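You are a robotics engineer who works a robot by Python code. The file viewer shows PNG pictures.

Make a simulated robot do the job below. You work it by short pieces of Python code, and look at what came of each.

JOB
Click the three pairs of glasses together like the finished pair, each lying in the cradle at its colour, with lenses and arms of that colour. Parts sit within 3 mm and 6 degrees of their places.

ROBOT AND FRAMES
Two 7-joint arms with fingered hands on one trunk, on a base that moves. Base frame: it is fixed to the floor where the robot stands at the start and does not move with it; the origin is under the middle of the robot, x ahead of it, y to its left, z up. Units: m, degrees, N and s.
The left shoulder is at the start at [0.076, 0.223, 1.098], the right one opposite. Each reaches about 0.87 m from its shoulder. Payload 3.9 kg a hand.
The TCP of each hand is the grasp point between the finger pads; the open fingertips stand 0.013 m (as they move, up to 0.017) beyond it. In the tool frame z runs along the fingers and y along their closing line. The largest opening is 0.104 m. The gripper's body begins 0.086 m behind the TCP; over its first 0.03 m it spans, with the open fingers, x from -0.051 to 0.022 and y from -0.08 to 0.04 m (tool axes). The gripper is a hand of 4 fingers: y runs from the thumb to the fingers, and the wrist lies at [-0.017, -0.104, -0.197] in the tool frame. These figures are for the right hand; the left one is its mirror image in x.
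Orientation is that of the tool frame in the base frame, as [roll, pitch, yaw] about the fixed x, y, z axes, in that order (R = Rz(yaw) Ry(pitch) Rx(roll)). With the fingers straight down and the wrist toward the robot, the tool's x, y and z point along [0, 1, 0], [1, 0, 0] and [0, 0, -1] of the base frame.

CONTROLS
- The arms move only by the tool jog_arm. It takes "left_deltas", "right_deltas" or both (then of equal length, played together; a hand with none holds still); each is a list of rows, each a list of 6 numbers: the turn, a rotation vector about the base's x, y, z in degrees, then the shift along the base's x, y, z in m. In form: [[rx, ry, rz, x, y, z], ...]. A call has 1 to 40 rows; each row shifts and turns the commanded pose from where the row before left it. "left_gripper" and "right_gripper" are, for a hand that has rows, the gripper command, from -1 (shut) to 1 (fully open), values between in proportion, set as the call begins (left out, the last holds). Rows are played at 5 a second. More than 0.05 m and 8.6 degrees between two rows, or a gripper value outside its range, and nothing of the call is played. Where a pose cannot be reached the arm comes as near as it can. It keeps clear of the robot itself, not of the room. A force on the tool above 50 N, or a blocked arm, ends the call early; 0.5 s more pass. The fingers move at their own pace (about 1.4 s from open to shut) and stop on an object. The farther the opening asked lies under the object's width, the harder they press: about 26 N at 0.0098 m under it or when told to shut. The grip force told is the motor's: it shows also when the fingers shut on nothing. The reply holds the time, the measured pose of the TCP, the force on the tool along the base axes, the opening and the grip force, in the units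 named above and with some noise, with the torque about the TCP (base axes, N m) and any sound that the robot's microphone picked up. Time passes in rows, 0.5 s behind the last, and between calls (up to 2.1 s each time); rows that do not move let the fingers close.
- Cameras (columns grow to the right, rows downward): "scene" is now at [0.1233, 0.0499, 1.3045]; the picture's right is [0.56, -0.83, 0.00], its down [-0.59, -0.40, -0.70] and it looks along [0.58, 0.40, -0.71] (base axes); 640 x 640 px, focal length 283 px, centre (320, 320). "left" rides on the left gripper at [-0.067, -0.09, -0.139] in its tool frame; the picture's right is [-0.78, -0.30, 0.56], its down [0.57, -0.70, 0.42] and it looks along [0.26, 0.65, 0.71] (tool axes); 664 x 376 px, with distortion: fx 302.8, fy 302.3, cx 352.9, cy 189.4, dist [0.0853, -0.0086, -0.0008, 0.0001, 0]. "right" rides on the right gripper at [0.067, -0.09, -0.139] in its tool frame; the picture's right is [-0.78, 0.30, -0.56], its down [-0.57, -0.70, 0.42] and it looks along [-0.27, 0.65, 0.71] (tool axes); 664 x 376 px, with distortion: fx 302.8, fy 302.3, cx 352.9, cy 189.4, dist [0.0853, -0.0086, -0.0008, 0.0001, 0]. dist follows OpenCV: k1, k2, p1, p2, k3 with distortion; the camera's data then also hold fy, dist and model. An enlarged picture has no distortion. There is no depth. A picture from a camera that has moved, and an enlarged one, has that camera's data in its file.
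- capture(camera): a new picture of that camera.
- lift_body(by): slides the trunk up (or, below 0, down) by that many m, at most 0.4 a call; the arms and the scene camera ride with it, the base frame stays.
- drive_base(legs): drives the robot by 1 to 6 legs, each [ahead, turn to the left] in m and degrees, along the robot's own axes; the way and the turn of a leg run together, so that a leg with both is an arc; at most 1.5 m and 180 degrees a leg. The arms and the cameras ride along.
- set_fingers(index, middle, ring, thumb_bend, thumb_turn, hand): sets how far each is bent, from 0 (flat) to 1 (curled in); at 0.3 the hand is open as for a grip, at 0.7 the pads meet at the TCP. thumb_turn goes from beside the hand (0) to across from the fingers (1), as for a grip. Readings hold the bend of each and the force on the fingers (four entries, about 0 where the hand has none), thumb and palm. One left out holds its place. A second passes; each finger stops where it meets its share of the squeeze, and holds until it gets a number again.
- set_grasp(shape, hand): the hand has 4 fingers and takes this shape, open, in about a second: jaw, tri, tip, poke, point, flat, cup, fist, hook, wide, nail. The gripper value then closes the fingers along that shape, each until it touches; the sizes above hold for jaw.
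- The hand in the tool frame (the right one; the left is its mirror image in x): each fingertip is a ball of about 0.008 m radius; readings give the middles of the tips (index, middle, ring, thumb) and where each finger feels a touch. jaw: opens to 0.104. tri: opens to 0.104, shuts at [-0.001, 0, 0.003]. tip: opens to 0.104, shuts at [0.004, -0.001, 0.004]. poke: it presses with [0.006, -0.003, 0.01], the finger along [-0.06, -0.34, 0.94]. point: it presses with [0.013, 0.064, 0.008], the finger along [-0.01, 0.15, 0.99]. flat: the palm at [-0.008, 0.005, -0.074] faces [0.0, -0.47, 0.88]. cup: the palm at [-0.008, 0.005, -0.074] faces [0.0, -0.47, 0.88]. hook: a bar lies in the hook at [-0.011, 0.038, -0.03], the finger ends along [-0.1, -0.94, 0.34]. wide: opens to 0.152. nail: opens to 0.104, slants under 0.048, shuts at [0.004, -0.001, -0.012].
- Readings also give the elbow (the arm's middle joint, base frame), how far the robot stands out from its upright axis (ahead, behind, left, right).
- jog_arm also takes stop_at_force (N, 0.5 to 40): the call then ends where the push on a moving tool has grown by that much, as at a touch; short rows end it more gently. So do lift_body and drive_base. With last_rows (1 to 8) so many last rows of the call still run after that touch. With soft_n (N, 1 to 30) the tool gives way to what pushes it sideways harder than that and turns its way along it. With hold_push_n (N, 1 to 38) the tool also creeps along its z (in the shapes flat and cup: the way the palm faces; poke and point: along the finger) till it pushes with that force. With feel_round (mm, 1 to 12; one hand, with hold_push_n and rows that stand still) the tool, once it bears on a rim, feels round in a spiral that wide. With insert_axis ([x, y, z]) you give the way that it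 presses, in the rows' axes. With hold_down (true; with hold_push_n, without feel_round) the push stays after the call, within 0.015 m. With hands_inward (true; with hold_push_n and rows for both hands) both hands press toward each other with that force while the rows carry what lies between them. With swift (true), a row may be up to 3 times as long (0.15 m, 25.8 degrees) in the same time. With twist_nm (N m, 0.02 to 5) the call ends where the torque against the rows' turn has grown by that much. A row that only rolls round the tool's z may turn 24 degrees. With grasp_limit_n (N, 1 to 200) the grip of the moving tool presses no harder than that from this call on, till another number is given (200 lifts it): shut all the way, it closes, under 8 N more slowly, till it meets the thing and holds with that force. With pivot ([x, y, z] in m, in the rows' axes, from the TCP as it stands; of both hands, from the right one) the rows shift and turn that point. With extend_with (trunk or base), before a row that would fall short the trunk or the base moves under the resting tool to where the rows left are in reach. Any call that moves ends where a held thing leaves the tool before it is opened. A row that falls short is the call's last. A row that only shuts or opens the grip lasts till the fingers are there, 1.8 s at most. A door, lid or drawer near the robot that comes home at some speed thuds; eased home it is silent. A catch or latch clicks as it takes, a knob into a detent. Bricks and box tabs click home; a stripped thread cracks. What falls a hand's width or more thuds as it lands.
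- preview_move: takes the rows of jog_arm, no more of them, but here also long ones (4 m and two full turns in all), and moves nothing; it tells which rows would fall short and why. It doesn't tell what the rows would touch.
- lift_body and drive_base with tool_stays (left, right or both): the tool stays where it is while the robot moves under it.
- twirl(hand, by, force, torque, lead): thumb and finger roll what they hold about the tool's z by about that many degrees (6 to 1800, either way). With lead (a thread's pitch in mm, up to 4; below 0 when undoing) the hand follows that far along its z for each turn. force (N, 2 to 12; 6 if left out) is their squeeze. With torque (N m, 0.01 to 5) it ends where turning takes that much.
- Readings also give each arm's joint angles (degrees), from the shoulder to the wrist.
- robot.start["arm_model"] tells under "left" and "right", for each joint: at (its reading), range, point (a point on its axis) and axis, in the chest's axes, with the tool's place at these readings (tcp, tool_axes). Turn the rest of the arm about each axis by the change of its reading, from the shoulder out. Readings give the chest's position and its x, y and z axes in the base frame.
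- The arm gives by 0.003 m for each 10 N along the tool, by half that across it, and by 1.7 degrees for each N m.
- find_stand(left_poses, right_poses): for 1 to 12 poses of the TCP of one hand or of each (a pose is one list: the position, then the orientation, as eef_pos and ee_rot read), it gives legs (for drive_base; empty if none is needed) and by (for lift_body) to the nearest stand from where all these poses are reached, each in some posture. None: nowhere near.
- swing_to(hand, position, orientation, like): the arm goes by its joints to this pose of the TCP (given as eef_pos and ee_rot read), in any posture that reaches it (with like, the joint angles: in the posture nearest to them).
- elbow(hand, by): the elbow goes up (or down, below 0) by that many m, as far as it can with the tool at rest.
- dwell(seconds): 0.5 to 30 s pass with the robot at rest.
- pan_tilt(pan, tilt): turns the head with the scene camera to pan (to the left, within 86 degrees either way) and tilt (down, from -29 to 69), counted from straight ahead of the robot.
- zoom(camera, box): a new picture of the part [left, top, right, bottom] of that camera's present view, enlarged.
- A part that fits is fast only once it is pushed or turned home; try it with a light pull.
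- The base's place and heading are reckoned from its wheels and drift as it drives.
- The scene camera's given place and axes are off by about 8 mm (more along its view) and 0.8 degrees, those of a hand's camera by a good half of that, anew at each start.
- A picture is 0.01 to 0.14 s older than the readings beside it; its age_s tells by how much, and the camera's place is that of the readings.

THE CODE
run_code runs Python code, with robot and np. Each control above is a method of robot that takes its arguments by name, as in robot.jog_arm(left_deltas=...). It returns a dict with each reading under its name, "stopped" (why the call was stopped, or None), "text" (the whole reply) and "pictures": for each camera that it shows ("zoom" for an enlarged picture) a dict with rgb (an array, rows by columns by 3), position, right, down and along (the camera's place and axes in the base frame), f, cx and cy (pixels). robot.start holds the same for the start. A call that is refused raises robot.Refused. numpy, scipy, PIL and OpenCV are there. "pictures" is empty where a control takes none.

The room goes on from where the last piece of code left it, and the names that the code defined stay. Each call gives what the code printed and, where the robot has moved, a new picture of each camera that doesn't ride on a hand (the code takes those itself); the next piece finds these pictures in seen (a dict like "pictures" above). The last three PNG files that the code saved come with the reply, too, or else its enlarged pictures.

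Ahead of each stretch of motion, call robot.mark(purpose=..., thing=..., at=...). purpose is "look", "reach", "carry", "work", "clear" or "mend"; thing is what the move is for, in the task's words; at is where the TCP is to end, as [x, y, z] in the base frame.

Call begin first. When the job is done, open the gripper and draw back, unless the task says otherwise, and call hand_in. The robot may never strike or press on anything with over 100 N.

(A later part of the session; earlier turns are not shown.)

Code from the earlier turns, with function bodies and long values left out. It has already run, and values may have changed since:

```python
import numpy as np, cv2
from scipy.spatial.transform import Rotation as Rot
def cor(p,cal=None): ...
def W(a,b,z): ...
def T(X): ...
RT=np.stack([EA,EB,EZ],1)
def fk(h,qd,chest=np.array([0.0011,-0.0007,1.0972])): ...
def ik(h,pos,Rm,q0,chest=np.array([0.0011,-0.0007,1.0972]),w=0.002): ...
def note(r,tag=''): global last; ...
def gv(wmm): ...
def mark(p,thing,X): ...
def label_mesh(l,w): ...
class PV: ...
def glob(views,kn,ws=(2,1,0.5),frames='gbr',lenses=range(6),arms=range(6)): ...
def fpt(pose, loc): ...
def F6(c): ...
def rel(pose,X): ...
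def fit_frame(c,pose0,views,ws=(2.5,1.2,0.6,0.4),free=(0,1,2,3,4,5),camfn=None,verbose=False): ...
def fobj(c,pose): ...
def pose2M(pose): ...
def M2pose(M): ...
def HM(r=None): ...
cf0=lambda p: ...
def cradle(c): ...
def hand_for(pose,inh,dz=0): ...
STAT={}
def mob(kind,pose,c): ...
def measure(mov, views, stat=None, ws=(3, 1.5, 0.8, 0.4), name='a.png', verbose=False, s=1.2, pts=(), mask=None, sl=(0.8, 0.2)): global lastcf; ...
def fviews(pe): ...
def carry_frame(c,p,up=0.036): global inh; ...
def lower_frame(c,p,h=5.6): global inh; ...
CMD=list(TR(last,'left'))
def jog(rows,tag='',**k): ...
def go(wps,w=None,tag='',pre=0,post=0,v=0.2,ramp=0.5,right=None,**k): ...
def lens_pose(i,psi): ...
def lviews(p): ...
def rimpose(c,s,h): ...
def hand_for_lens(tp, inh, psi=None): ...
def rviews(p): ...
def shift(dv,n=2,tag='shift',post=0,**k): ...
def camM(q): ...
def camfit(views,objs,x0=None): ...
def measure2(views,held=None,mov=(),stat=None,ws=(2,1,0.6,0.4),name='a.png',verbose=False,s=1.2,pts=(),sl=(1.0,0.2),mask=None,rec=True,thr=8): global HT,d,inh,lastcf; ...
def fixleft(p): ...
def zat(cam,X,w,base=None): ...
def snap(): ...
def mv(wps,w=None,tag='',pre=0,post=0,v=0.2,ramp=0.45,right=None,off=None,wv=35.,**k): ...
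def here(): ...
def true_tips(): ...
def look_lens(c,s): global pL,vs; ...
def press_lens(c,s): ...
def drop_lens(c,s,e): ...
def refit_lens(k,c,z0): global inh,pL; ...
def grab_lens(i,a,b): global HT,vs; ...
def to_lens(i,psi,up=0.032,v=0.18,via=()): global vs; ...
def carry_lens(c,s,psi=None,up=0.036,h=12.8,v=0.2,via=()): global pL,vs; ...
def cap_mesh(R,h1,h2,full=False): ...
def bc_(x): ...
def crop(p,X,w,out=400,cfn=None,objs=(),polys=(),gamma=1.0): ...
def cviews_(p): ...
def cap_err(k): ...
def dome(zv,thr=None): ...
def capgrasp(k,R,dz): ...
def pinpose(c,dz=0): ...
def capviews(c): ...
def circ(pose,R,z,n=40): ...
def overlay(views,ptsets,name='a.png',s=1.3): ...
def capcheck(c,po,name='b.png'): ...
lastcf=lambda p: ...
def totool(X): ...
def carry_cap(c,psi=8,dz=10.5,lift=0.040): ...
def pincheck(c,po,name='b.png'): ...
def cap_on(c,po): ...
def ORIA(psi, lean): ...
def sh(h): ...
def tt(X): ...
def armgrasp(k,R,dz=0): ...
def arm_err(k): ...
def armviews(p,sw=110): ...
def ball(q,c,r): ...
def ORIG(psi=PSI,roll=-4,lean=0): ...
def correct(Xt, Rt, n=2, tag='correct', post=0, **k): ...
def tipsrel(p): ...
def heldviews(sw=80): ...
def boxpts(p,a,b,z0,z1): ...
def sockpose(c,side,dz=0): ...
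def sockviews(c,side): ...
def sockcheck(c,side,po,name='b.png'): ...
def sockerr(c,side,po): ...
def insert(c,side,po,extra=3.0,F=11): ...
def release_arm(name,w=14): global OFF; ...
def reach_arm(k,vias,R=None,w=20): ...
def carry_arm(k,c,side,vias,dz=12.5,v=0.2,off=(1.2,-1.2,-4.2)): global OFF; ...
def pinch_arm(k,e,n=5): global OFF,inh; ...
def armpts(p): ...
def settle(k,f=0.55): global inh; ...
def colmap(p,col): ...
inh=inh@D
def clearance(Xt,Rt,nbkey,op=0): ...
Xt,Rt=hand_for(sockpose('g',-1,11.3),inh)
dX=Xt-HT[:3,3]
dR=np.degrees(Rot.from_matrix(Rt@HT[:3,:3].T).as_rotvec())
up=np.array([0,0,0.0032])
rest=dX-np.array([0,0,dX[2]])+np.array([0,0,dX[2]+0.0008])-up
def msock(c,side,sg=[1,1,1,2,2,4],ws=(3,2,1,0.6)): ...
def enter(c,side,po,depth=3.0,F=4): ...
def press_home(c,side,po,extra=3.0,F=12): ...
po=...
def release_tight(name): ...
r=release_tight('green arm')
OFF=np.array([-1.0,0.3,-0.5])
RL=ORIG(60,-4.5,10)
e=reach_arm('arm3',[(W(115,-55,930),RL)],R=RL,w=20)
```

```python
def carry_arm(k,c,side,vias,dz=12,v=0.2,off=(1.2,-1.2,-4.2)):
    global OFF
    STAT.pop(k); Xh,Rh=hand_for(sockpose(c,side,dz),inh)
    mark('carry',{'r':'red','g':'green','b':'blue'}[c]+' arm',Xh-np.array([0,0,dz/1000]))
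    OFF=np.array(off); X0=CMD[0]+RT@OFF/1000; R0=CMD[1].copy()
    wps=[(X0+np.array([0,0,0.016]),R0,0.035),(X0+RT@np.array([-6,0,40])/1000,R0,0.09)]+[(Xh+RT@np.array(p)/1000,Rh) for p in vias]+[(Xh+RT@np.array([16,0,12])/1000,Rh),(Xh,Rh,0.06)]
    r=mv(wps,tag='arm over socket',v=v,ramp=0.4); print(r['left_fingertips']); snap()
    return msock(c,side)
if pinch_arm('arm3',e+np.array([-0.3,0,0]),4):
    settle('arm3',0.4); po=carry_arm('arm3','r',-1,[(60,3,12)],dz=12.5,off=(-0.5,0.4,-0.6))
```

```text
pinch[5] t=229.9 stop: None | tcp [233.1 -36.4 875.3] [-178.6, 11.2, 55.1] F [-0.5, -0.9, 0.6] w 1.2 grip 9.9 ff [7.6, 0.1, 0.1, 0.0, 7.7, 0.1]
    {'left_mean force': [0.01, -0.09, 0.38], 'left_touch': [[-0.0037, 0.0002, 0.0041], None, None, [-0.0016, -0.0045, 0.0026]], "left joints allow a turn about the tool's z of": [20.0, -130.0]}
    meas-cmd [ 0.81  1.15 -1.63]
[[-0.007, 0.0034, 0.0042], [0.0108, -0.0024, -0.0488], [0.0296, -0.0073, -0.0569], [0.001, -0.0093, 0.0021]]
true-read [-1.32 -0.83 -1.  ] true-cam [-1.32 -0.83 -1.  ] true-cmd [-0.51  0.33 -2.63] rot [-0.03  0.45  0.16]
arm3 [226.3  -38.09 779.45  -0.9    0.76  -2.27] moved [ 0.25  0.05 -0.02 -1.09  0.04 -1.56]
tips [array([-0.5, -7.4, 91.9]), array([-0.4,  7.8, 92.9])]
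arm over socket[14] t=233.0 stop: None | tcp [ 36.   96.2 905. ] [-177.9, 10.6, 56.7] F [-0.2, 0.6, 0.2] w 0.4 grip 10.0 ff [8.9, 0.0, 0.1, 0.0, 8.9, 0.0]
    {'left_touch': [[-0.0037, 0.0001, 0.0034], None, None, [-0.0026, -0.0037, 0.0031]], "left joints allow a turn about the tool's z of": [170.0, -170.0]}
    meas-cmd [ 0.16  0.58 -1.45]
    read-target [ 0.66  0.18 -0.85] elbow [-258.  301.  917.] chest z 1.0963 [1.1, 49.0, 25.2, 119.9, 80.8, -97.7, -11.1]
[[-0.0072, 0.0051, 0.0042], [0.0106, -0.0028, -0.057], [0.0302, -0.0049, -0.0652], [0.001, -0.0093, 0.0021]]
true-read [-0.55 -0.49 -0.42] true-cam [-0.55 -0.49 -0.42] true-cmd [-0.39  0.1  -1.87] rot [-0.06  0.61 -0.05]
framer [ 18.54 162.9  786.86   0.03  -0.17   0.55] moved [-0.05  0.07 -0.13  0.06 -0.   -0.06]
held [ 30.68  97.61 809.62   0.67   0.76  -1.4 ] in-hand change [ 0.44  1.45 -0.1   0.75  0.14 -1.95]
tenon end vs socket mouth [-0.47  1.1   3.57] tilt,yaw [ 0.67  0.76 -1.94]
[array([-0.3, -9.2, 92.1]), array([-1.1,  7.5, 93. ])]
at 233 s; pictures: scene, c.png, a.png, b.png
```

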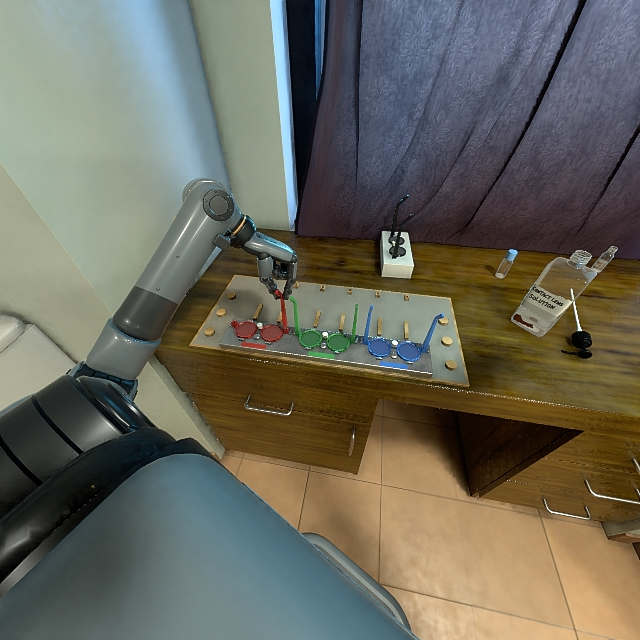

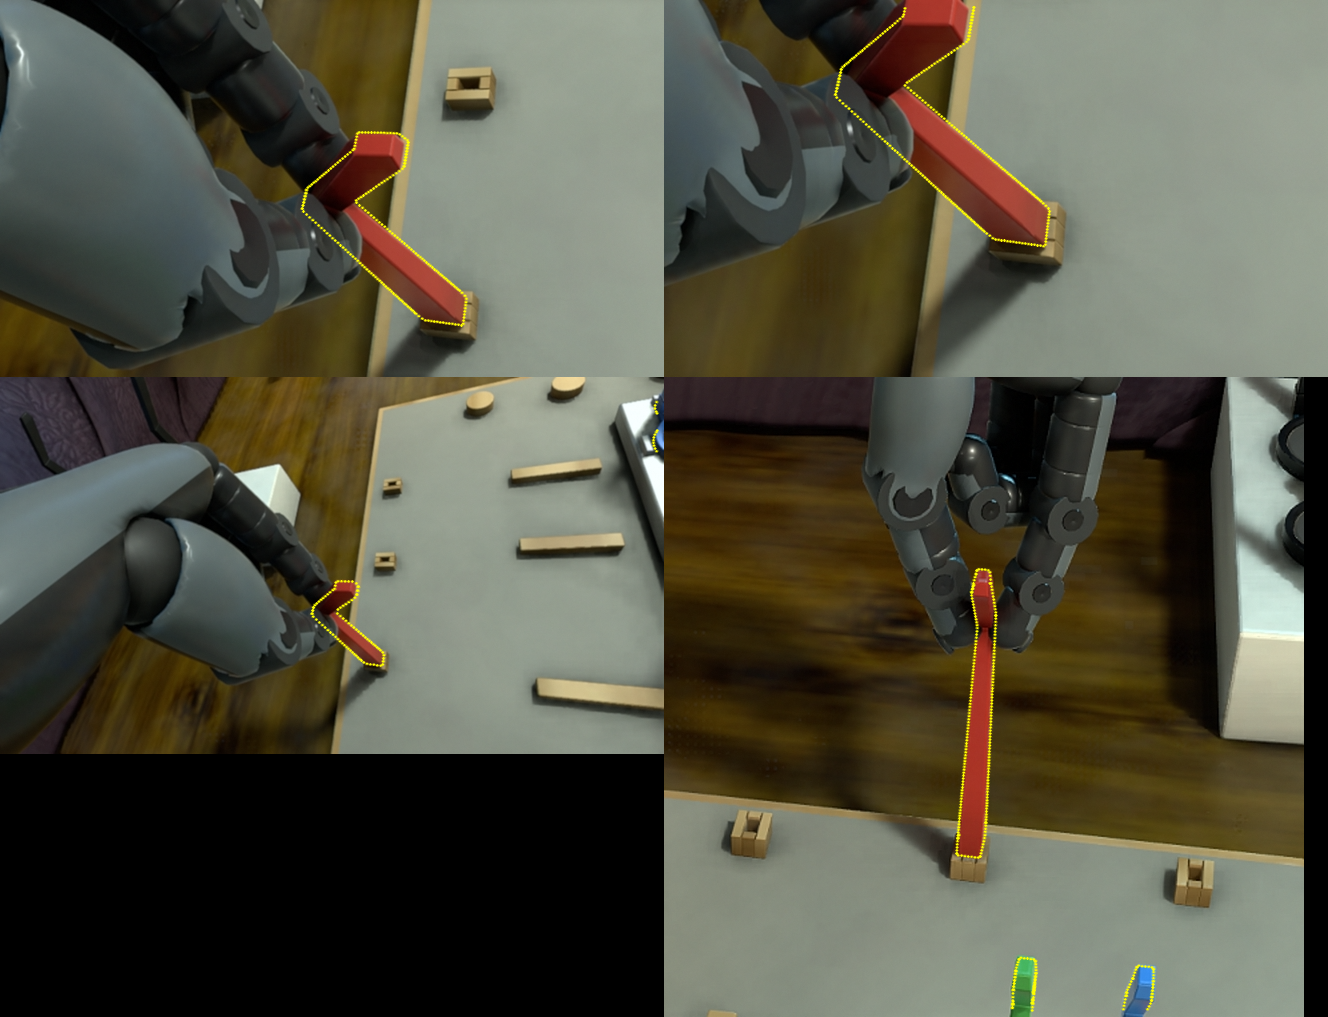

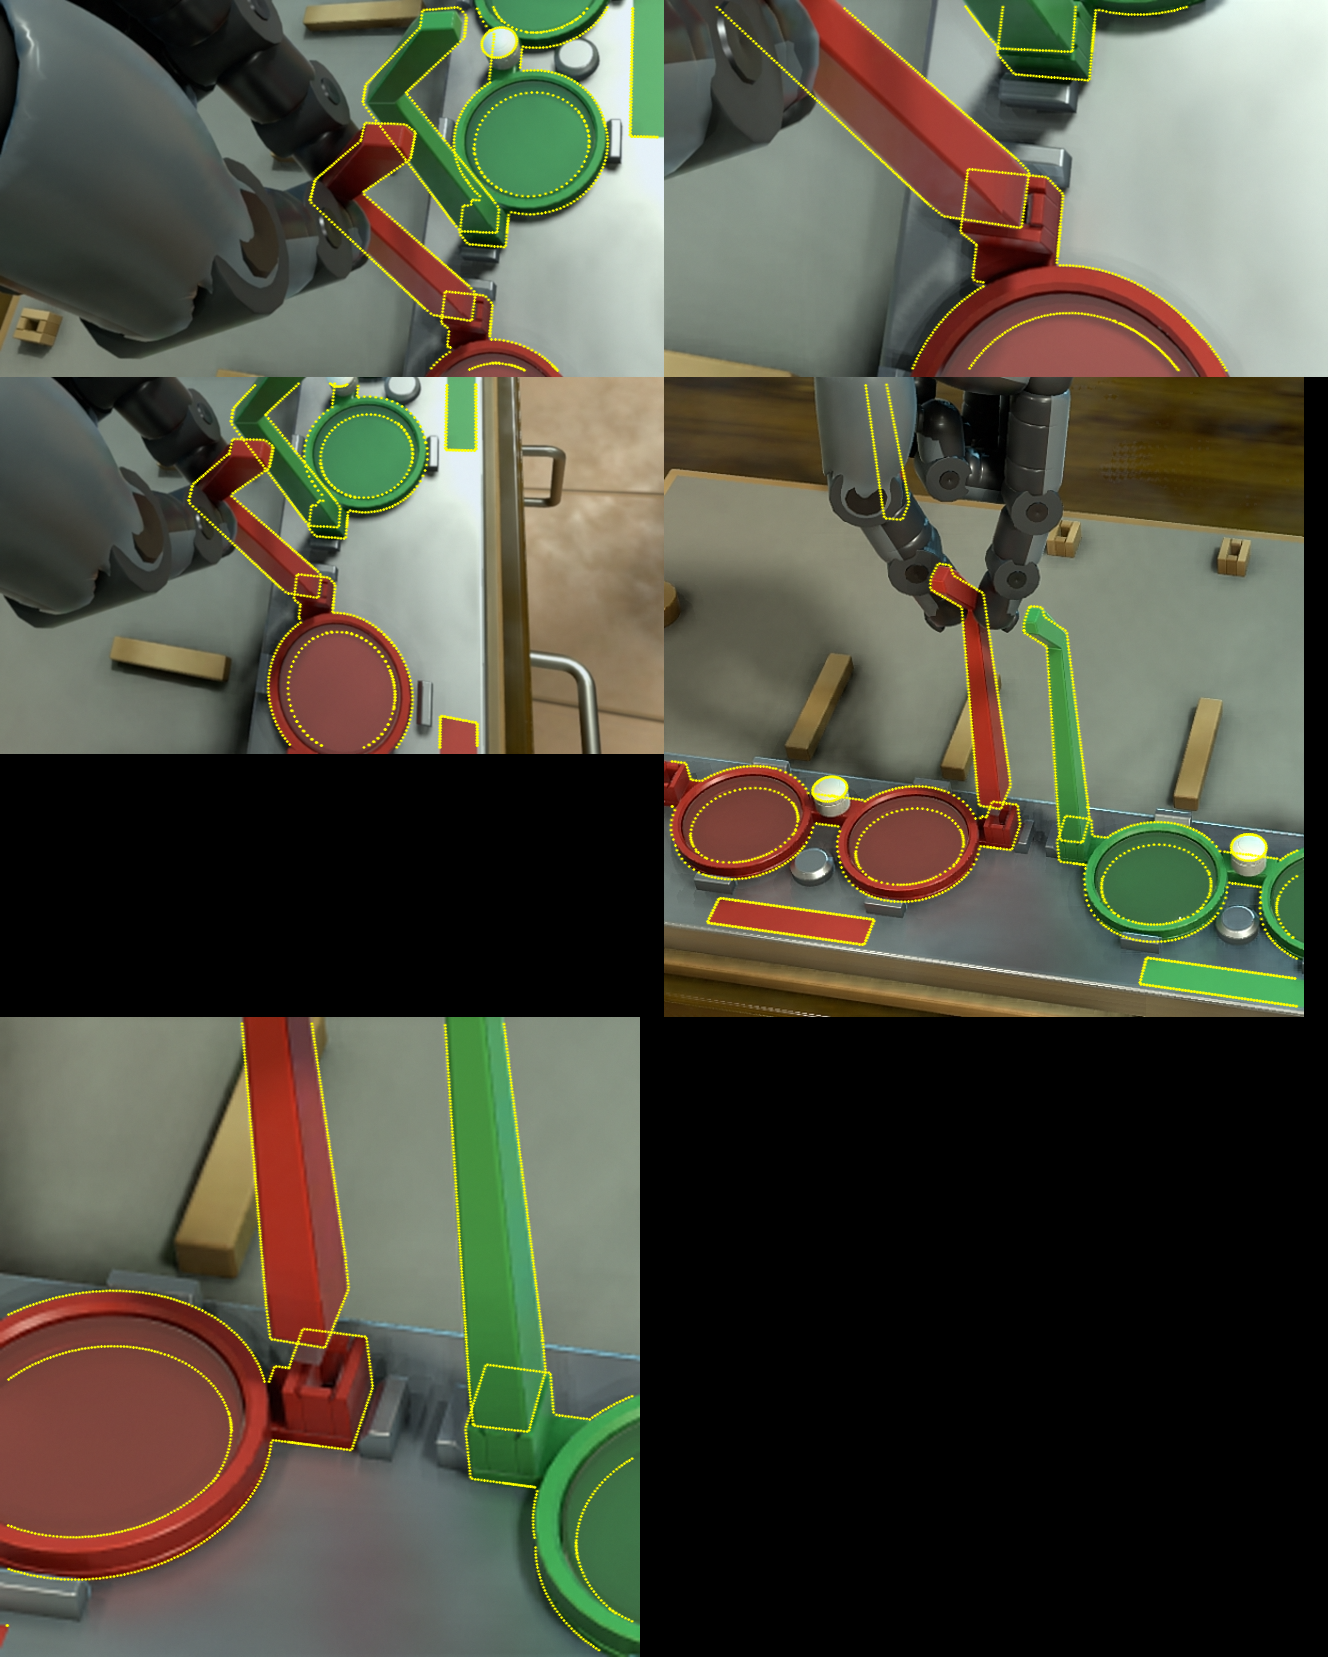

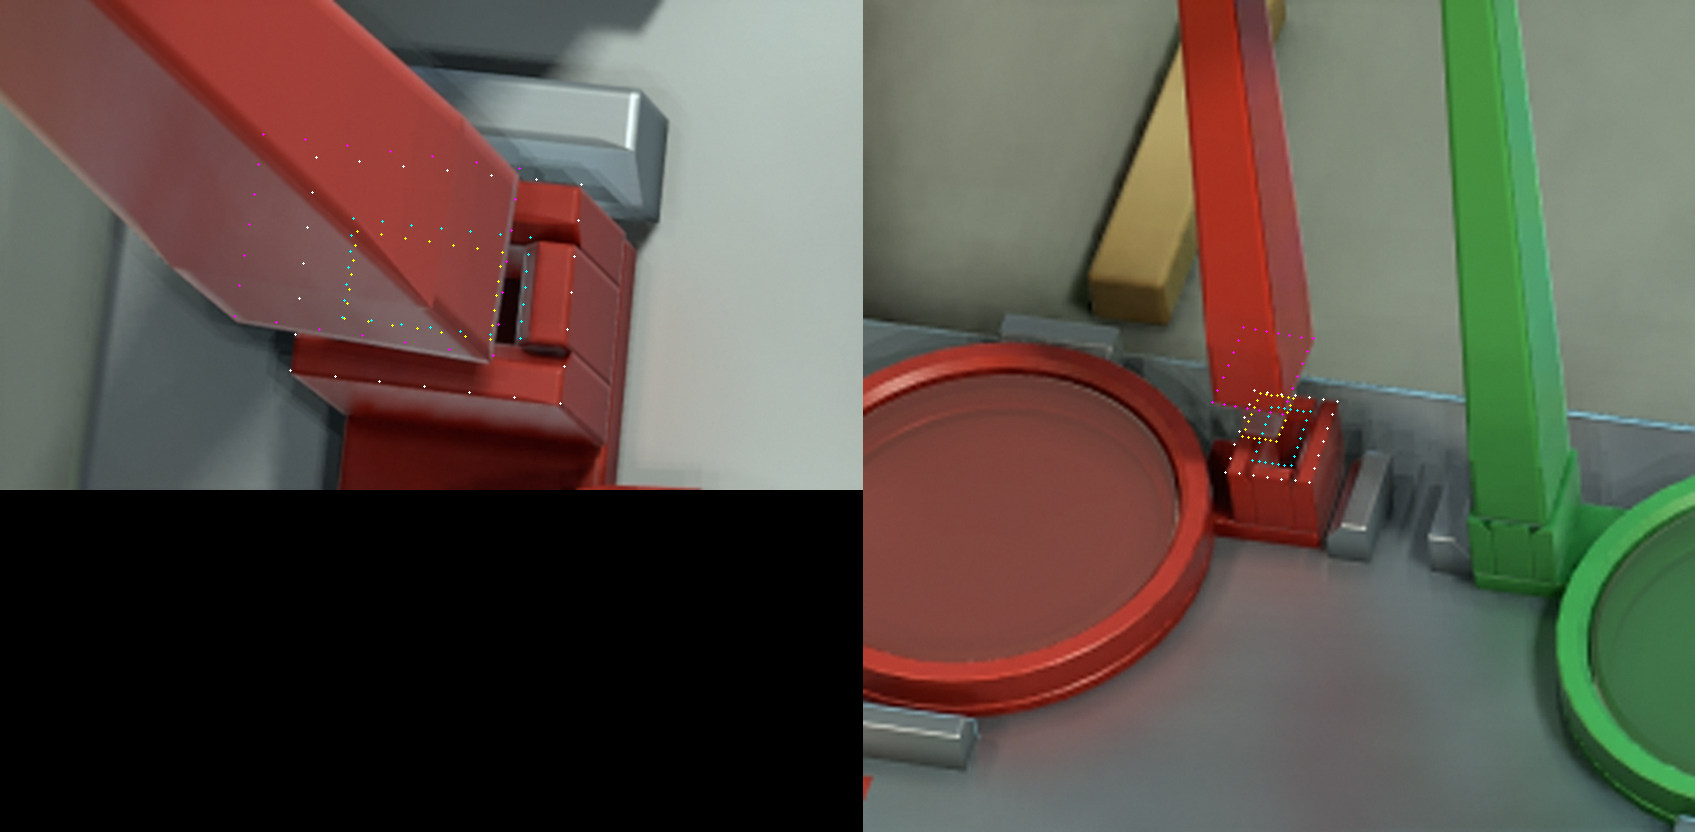

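```python
print(clearance(*hand_for(sockpose('r',-1,0.5),inh),'gL'))
po=enter('r',-1,po)
e=rel(sockpose('r',-1),fpt(po,[0,0,-7.8]))
if not last['stopped'] and e[2]<-1 and abs(e[0])<1.3 and abs(e[1])<1: po=press_home('r',-1,po)
```

```text
[ 4.5 18.6]
correct [-0.86  0.26 -1.29] [-0.68 -0.76  1.95]
enter[5] t=234.3 stop: None | tcp [ 33.6  96.4 899.2] [-179.0, 10.3, 58.2] F [-0.2, 0.3, -0.1] w 0.5 grip 10.2 ff [9.3, 0.0, 0.1, 0.0, 9.4, 0.0]
    {'left_touch': [[-0.0044, -0.0006, 0.0036], None, None, [-0.0027, -0.0044, 0.003]], "left joints allow a turn about the tool's z of": [170.0, -160.0]}
    meas-cmd [-1.4   0.54 -0.76]
[[-0.0072, 0.0051, 0.0042], [0.0106, -0.0028, -0.057], [0.0302, -0.0049, -0.0652], [-0.0002, -0.01, 0.0013]]
true-read [ 0.81 -0.55 -0.12] true-cam [ 0.81 -0.55 -0.12] true-cmd [-0.6  -0.01 -0.87] rot [-0.11  0.4  -0.17]
framer [ 18.62 162.9  786.77   0.08  -0.17   0.57] moved [ 0.08  0.   -0.09  0.05 -0.01  0.02]
held [ 30.88  96.71 803.84   0.28  -0.15   2.37] in-hand change [-0.28  0.27 -0.2   0.32  0.06  1.94]
tenon end vs socket mouth [-0.27  0.15 -2.07] tilt,yaw [ 0.28 -0.15  1.81]
[array([-0.4, -8.9, 92.4]), array([-1.9,  7.8, 94.1])]
press[4] t=235.3 stop: None | tcp [ 34.9  95.2 893.1] [-179.1, 10.2, 58.2] F [0.5, 0.1, 5.9] w 0.7 grip 9.7 ff [10.7, 0.0, 0.0, 0.0, 10.5, 0.0]
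    {'left_touch': [[-0.0054, -0.0003, 0.0043], None, None, [-0.0032, -0.0045, 0.0034]], "left joints allow a turn about the tool's z of": [170.0, -160.0], 'heard': 'snap'}
    meas-cmd [-0.1  -0.7   1.87]
[[-0.0072, 0.0051, 0.0042], [0.0106, -0.0028, -0.057], [0.0302, -0.0049, -0.0652], [-0.0002, -0.01, 0.0013]]
true-read [ 0.22  0.27 -0.05] true-cam [ 0.22  0.27 -0.05] true-cmd [ 0.12 -0.44  1.82] rot [-0.15  0.32 -0.21]
framer [ 18.77 162.91 786.73   0.12  -0.18   0.44] moved [ 0.15  0.01 -0.03  0.04 -0.01 -0.13]
held [ 31.1   96.51 798.37   0.45   0.17   2.26] in-hand change [-0.64  0.3   0.57  0.21  0.4  -0.07]
tenon end vs socket mouth [-0.1  -0.   -7.46] tilt,yaw [0.45 0.17 1.83]
[array([-0.4, -8.9, 91.8]), array([-1.9,  7.8, 93.5])]
shoulder vs socket top [-0.07 -0.06  0.34]
at 235 s; pictures: scene, a.png, b.png
```

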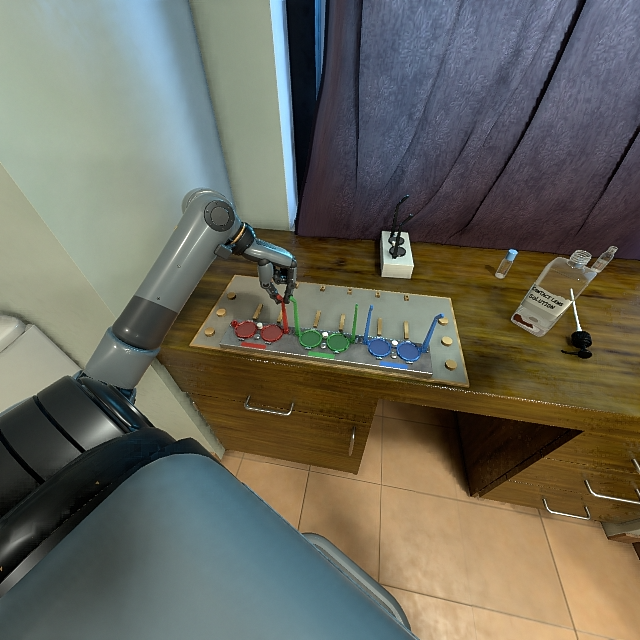

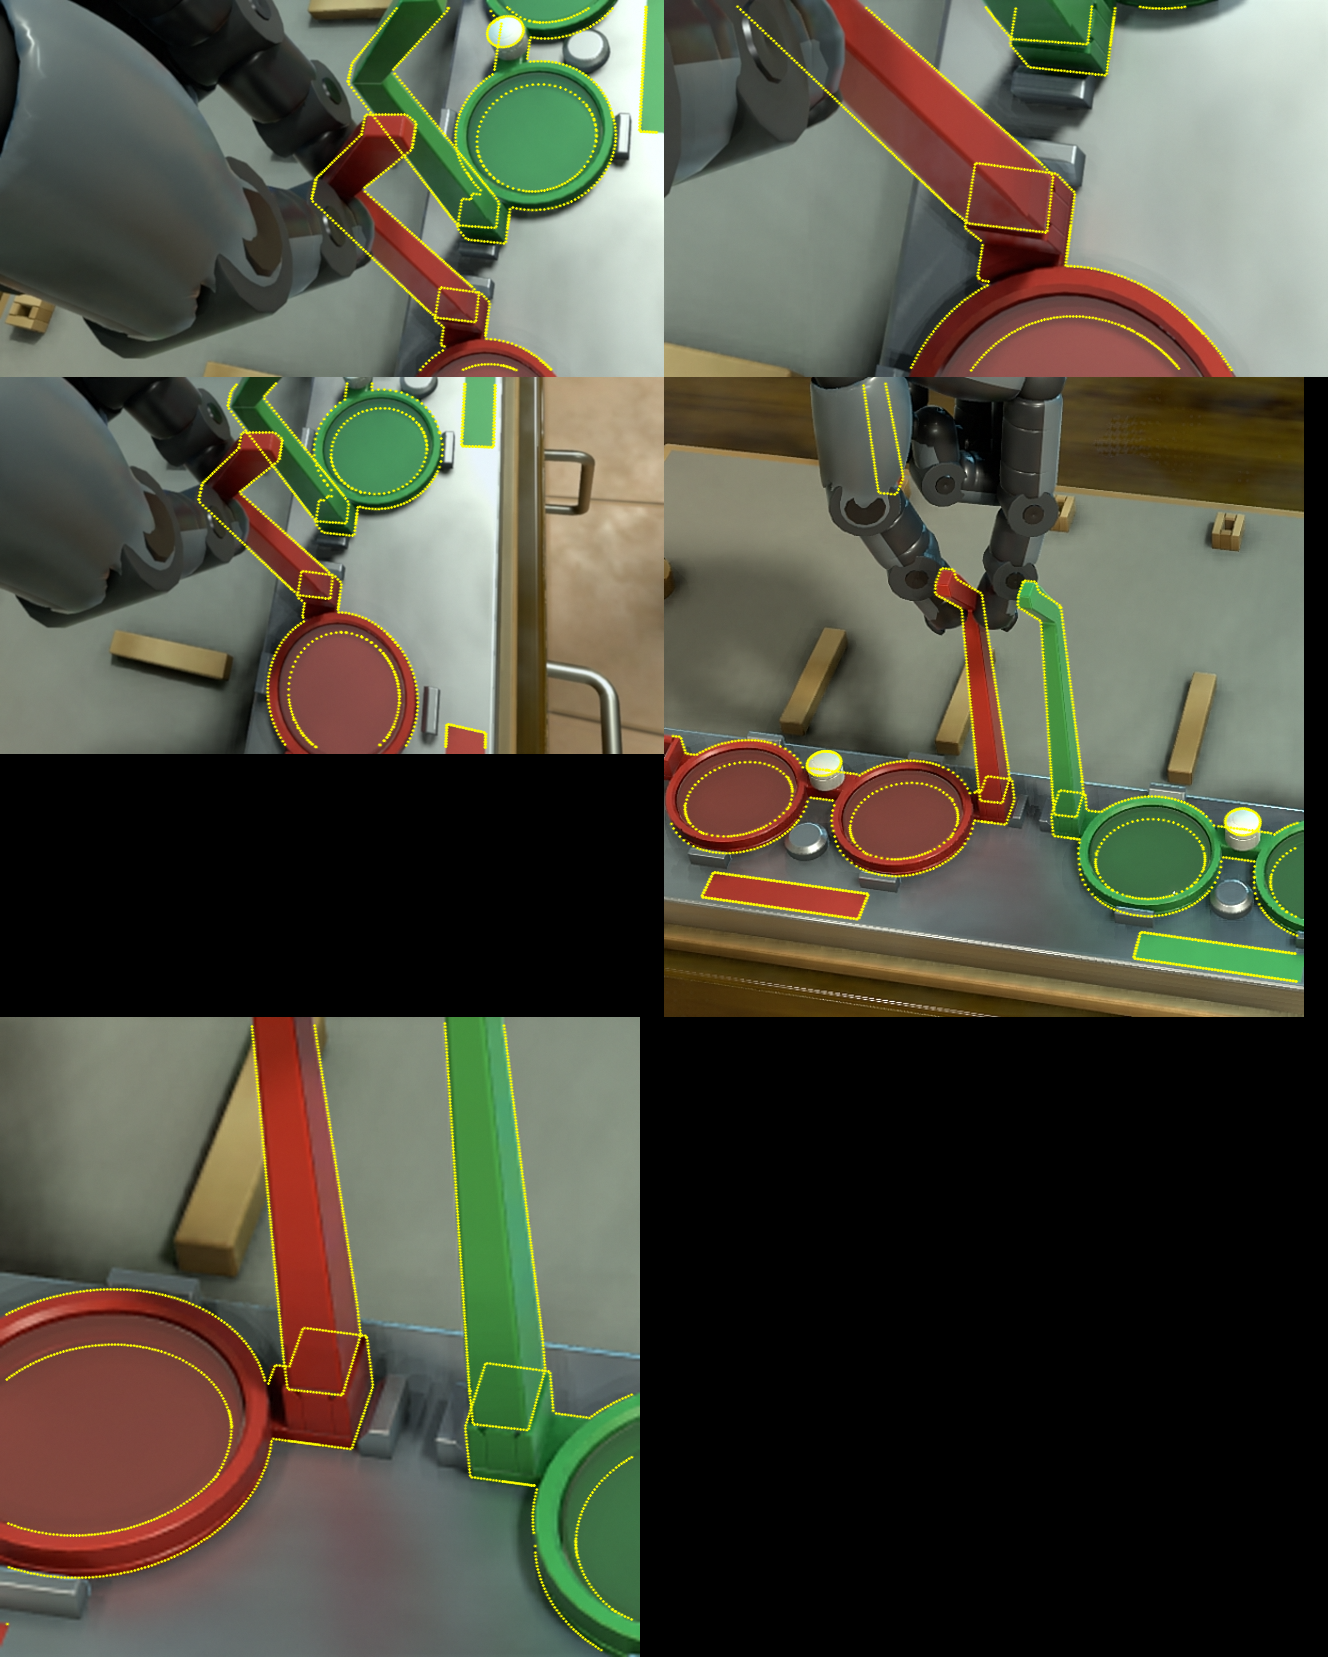

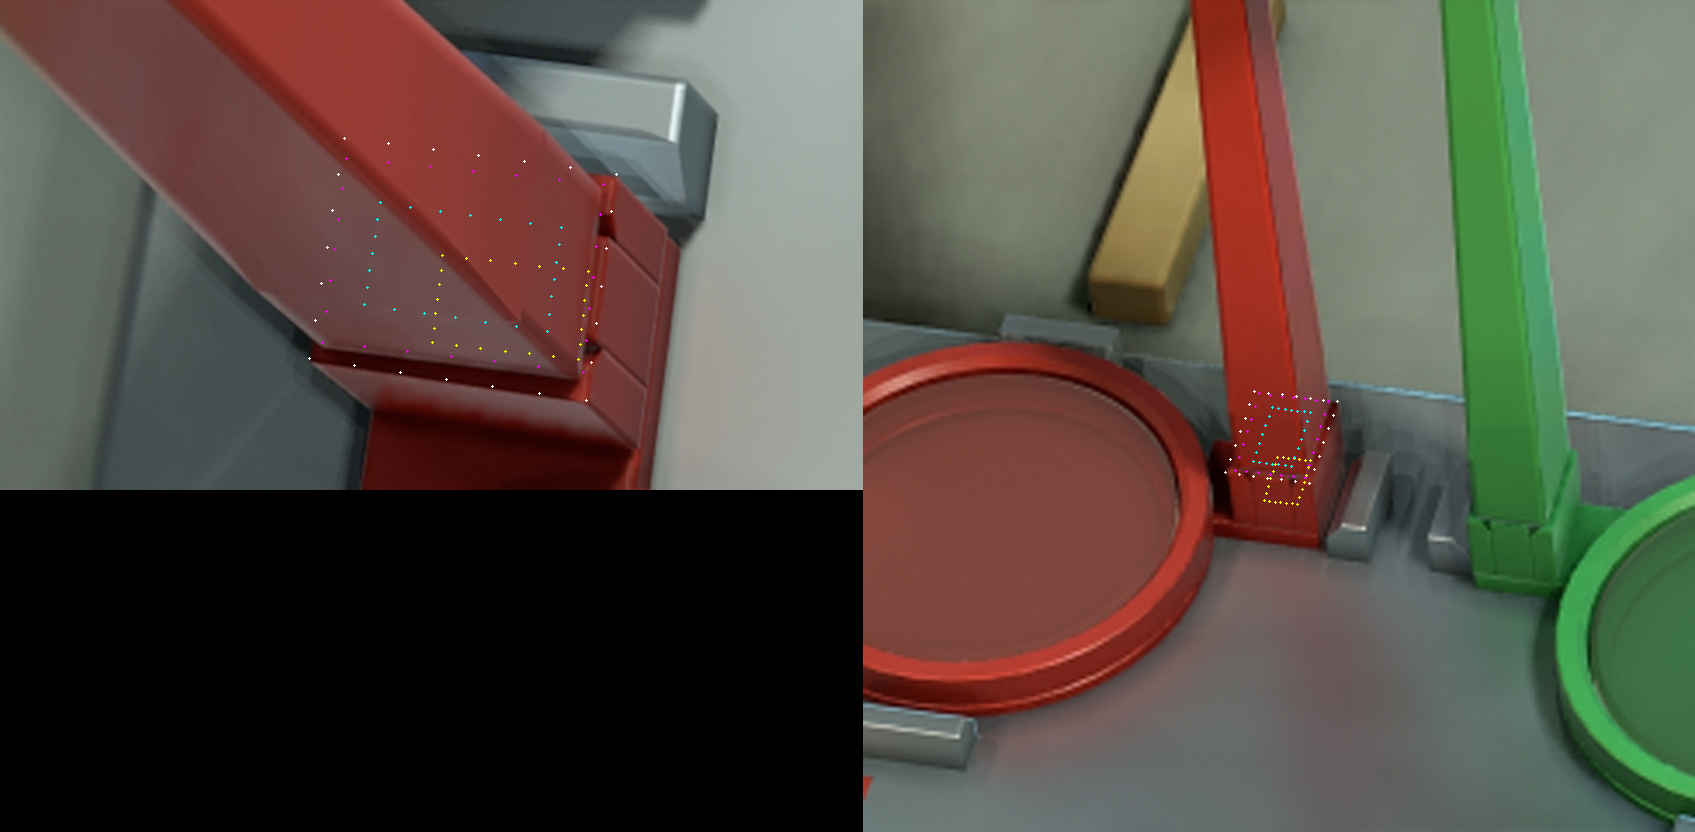

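```python
STAT['rR']=('arm',sockpose('r',-1,0.6),'r')
r=release_tight('red arm')
OFF=np.array([-0.8,-0.1,-1.5]); HP=91.0; PP=np.array([-0.0031,-0.0015,0.003]); RG=ORIG(59,-3.5)
for X in (armgrasp('arm0',RG),W(34,229,905)): print('wrist',np.round(T(X+RG@np.array([0.017,-0.104,-0.197]))))
e=reach_arm('arm0',[(W(115,140,930),ORIG(59,-4,5))],R=RG,w=20)
```

```text
open, slide off[8] t=237.5 stop: None | tcp [ 65.3  96.  905.8] [-179.0, 10.3, 58.3] F [0.3, 0.3, 0.1] w 11.3 grip 0.0 ff [0.1, 0.1, 0.0, 0.0, 0.0, 0.1]
    {"left joints allow a turn about the tool's z of": [160.0, -170.0]}
    meas-cmd [0.34 0.14 0.57]
[[-0.0083, 0.012, 0.0044], [0.0107, -0.0027, -0.0459], [0.0302, -0.0071, -0.0546], [0.0003, -0.0136, 0.0024]]
wrist [ 190.  311. 1064.]
wrist [  -5.  339. 1096.]
to arm0[11] t=240.1 stop: None | tcp [227.4 201.3 874.1] [177.3, 2.3, 55.3] F [-0.4, -0.9, 0.0] w 20.4 grip 0.1 ff [0.1, 0.0, 0.0, 0.0, 0.0, 0.0]
    {"left joints allow a turn about the tool's z of": [20.0, -180.0]}
    meas-cmd [-2.23 -0.24 -0.92]
    read-target [-1.43 -0.14  0.58] elbow [-149.  258.  991.] chest z 1.0963 [31.3, 57.2, 11.1, 62.9, 76.5, -88.1, -48.9]
[[-0.0084, 0.0173, 0.0039], [0.0107, -0.0027, -0.0459], [0.0302, -0.0071, -0.0546], [0.0002, -0.0186, 0.0018]]
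true-read [ 0.59 -0.52  1.34] true-cam [ 0.59 -0.52  1.34] true-cmd [-1.64 -0.76  0.42] rot [-0.22  0.39  0.07]
arm0 [225.1  201.1  779.38   0.08   0.4    0.09] moved [-0.32 -0.03 -0.16 -0.06  0.44 -2.43]
err [-1.2249 -0.7431  2.1123]
at 240 s; pictures: scene, a.png
```

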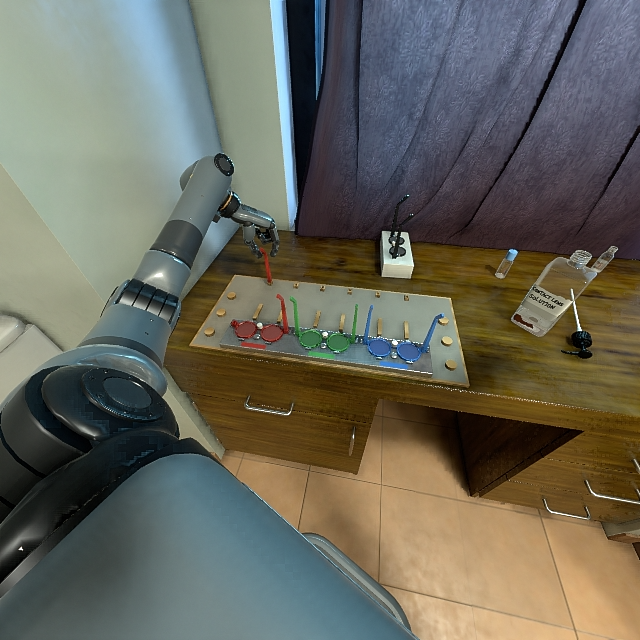

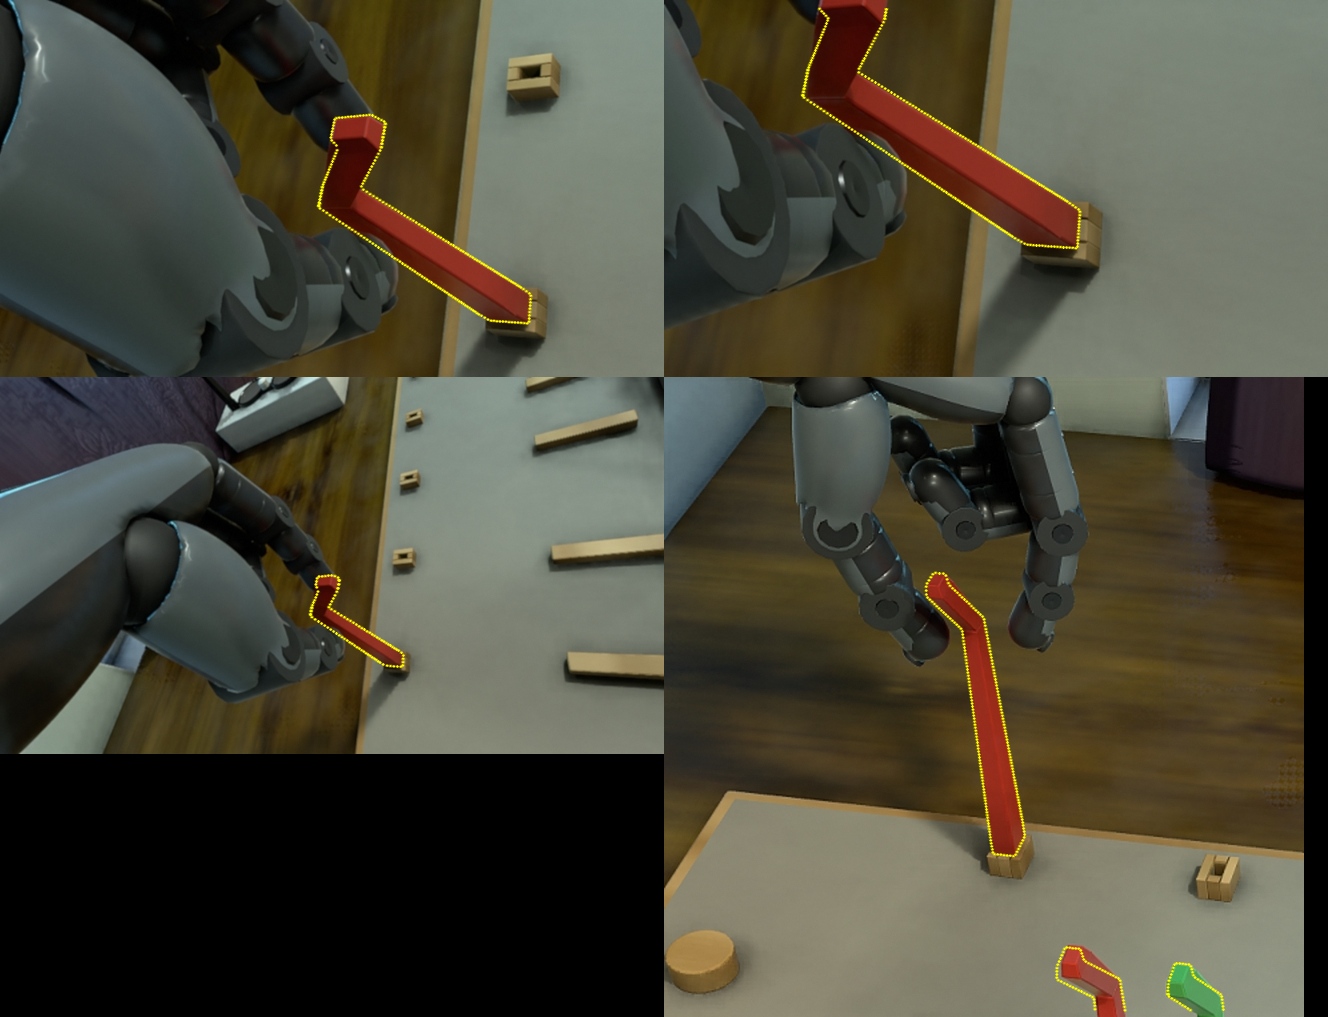

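```python
q=last['left_joint angles']; t,Rr,pts_,axs=fk('left',q,np.array(last['chest position']))
Wc=HT[:3,3]+HT[:3,:3]@np.array([0.017,-0.104,-0.197]); print(np.round([T(p) for p in pts_]),np.round(axs@RT,2))
z=zat('scene',Wc,190); ax6=axs[5]
def ring(c,a,r): 
    u=np.cross(a,[0,0,1.]); u/=np.linalg.norm(u); w=np.cross(a,u); return [c+r*(np.cos(t)*u+np.sin(t)*w) for t in np.linspace(0,6.28,50)]
lastcf=lambda p:cor(p)
z2=zat('scene',W(200,420,765),200)
overlay([z,z2],[([Wc+ax6*s for s in np.arange(-0.08,0.081,0.01)],'red'),(ring(Wc+ax6*0.045,ax6,0.036),'yellow'),(ring(Wc-ax6*0.045,ax6,0.036),'cyan'),([W(a,422,z_) for a in range(-30,460,10) for z_ in (760,)],'magenta')],s=1.2)
Xs=W(34,229,905); q2,e2=ik('left',Xs,RG,[-12,52,40,113,88,-95,-38]); t,Rr,p2,a2=fk('left',q2); print(np.round(q2),np.round(T(p2[3])),np.round(a2[5]@RT,2))
```

```text
[[-410.   46. 1096.]
 [-372.  104. 1099.]
 [-312.  154. 1062.]
 [-151.  259.  992.]
 [ -40.  273. 1012.]
 [ 191.  311. 1065.]
 [ 207.  280. 1023.]] [[-0.39 -0.87 -0.3 ]
 [ 0.72 -0.49  0.5 ]
 [-0.7  -0.57  0.43]
 [ 0.21 -0.74 -0.64]
 [-0.93  0.06 -0.36]
 [-0.25 -0.83  0.51]
 [-0.3   0.56  0.77]]
[-14.  51.  44. 114.  88. -95. -33.] [-318.  340.  932.] [-0.49 -0.78  0.38]
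at 240 s; pictures: a.png
```

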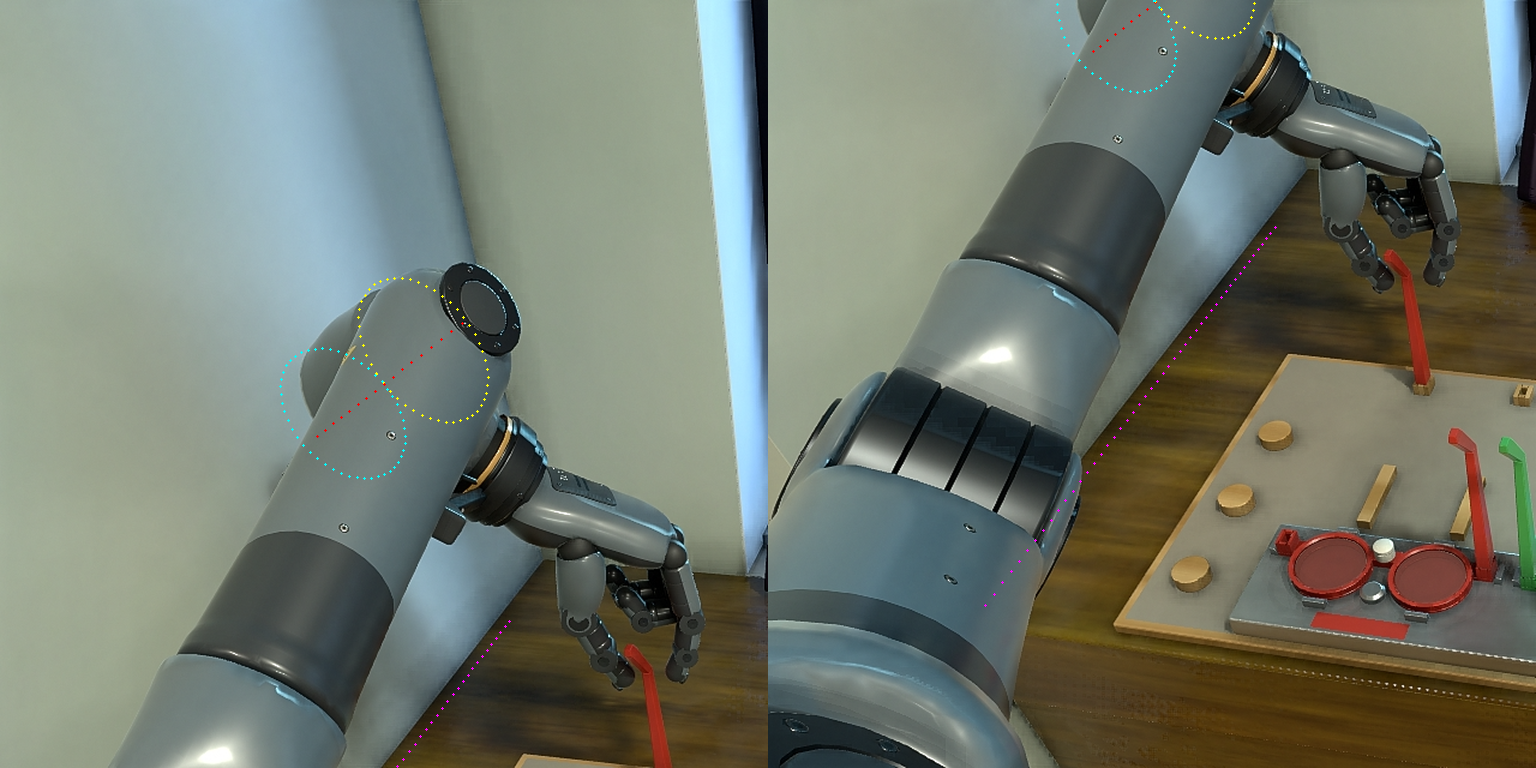

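```python
if pinch_arm('arm0',e+np.array([0,0,-0.6]),4):
    settle('arm0',0.4); po=carry_arm('arm0','r',1,[],dz=12.5,v=0.16,off=(-0.5,-0.2,-0.8))
```

```text
pinch[5] t=241.6 stop: None | tcp [229.7 201.5 871.3] [177.3, 2.3, 55.3] F [0.4, -0.9, -0.7] w 0.3 grip 9.9 ff [8.6, 0.0, 0.0, 0.1, 8.8, 0.0]
    {'left_mean force': [-0.08, 0.14, 0.14], 'left_touch': [[-0.0044, 0.002, 0.004], None, None, [-0.0014, -0.0034, 0.0031]], "left joints allow a turn about the tool's z of": [20.0, -170.0]}
    meas-cmd [-1.14 -0.71 -2.21]
[[-0.0071, 0.0062, 0.0034], [0.0117, -0.0023, -0.0492], [0.0301, -0.007, -0.0567], [0.0012, -0.0086, 0.0008]]
true-read [ 0.32 -0.16 -0.05] true-cam [ 0.32 -0.16 -0.05] true-cmd [-0.81 -0.87 -2.26] rot [-0.15  0.57  0.01]
arm0 [224.95 200.97 779.43   0.16   1.32  -5.14] moved [-0.15 -0.13  0.05  0.09  0.92 -5.23]
tips [array([ 0.9, -8.3, 89.1]), array([-1.2,  8.7, 90.5])]
arm over socket[13] t=244.5 stop: None | tcp [ 33.4 230.8 901.9] [176.5, 1.8, 57.8] F [0.6, 0.3, 0.5] w 0.3 grip 9.9 ff [10.1, 0.0, 0.0, 0.1, 10.1, 0.1]
    {'left_touch': [[-0.004, 0.0022, 0.0038], None, None, [-0.0026, -0.0032, 0.0029]], "left joints allow a turn about the tool's z of": [160.0, -180.0]}
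    meas-cmd [-0.09  0.38 -1.62]
    read-target [ 0.41  0.58 -0.82] elbow [-316.  327.  916.] chest z 1.0963 [-11.2, 46.4, 44.8, 115.9, 83.5, -97.4, -31.7]
[[-0.0071, 0.0062, 0.0034], [0.0114, -0.0019, -0.0579], [0.0299, -0.004, -0.0644], [0.0012, -0.0081, 0.002]]
true-read [ 0.16 -0.49  0.18] true-cam [ 0.16 -0.49  0.18] true-cmd [ 0.06 -0.11 -1.43] rot [-0.22  0.54  0.21]
framer [ 18.67 162.82 786.66   0.1   -0.18   0.68] moved [-0.1  -0.09 -0.07 -0.02 -0.    0.25]
held [ 28.38 229.35 811.01  -0.14   0.84  -0.17] in-hand change [-1.43  0.29  0.79  0.08  0.3  -0.81]
tenon end vs socket mouth [-1.5   0.02  5.  ] tilt,yaw [-0.14  0.84 -0.85]
[array([ 1.5, -8.6, 88.3]), array([ 0.4,  8. , 88.6])]
at 245 s; pictures: scene, c.png, a.png, b.png
```

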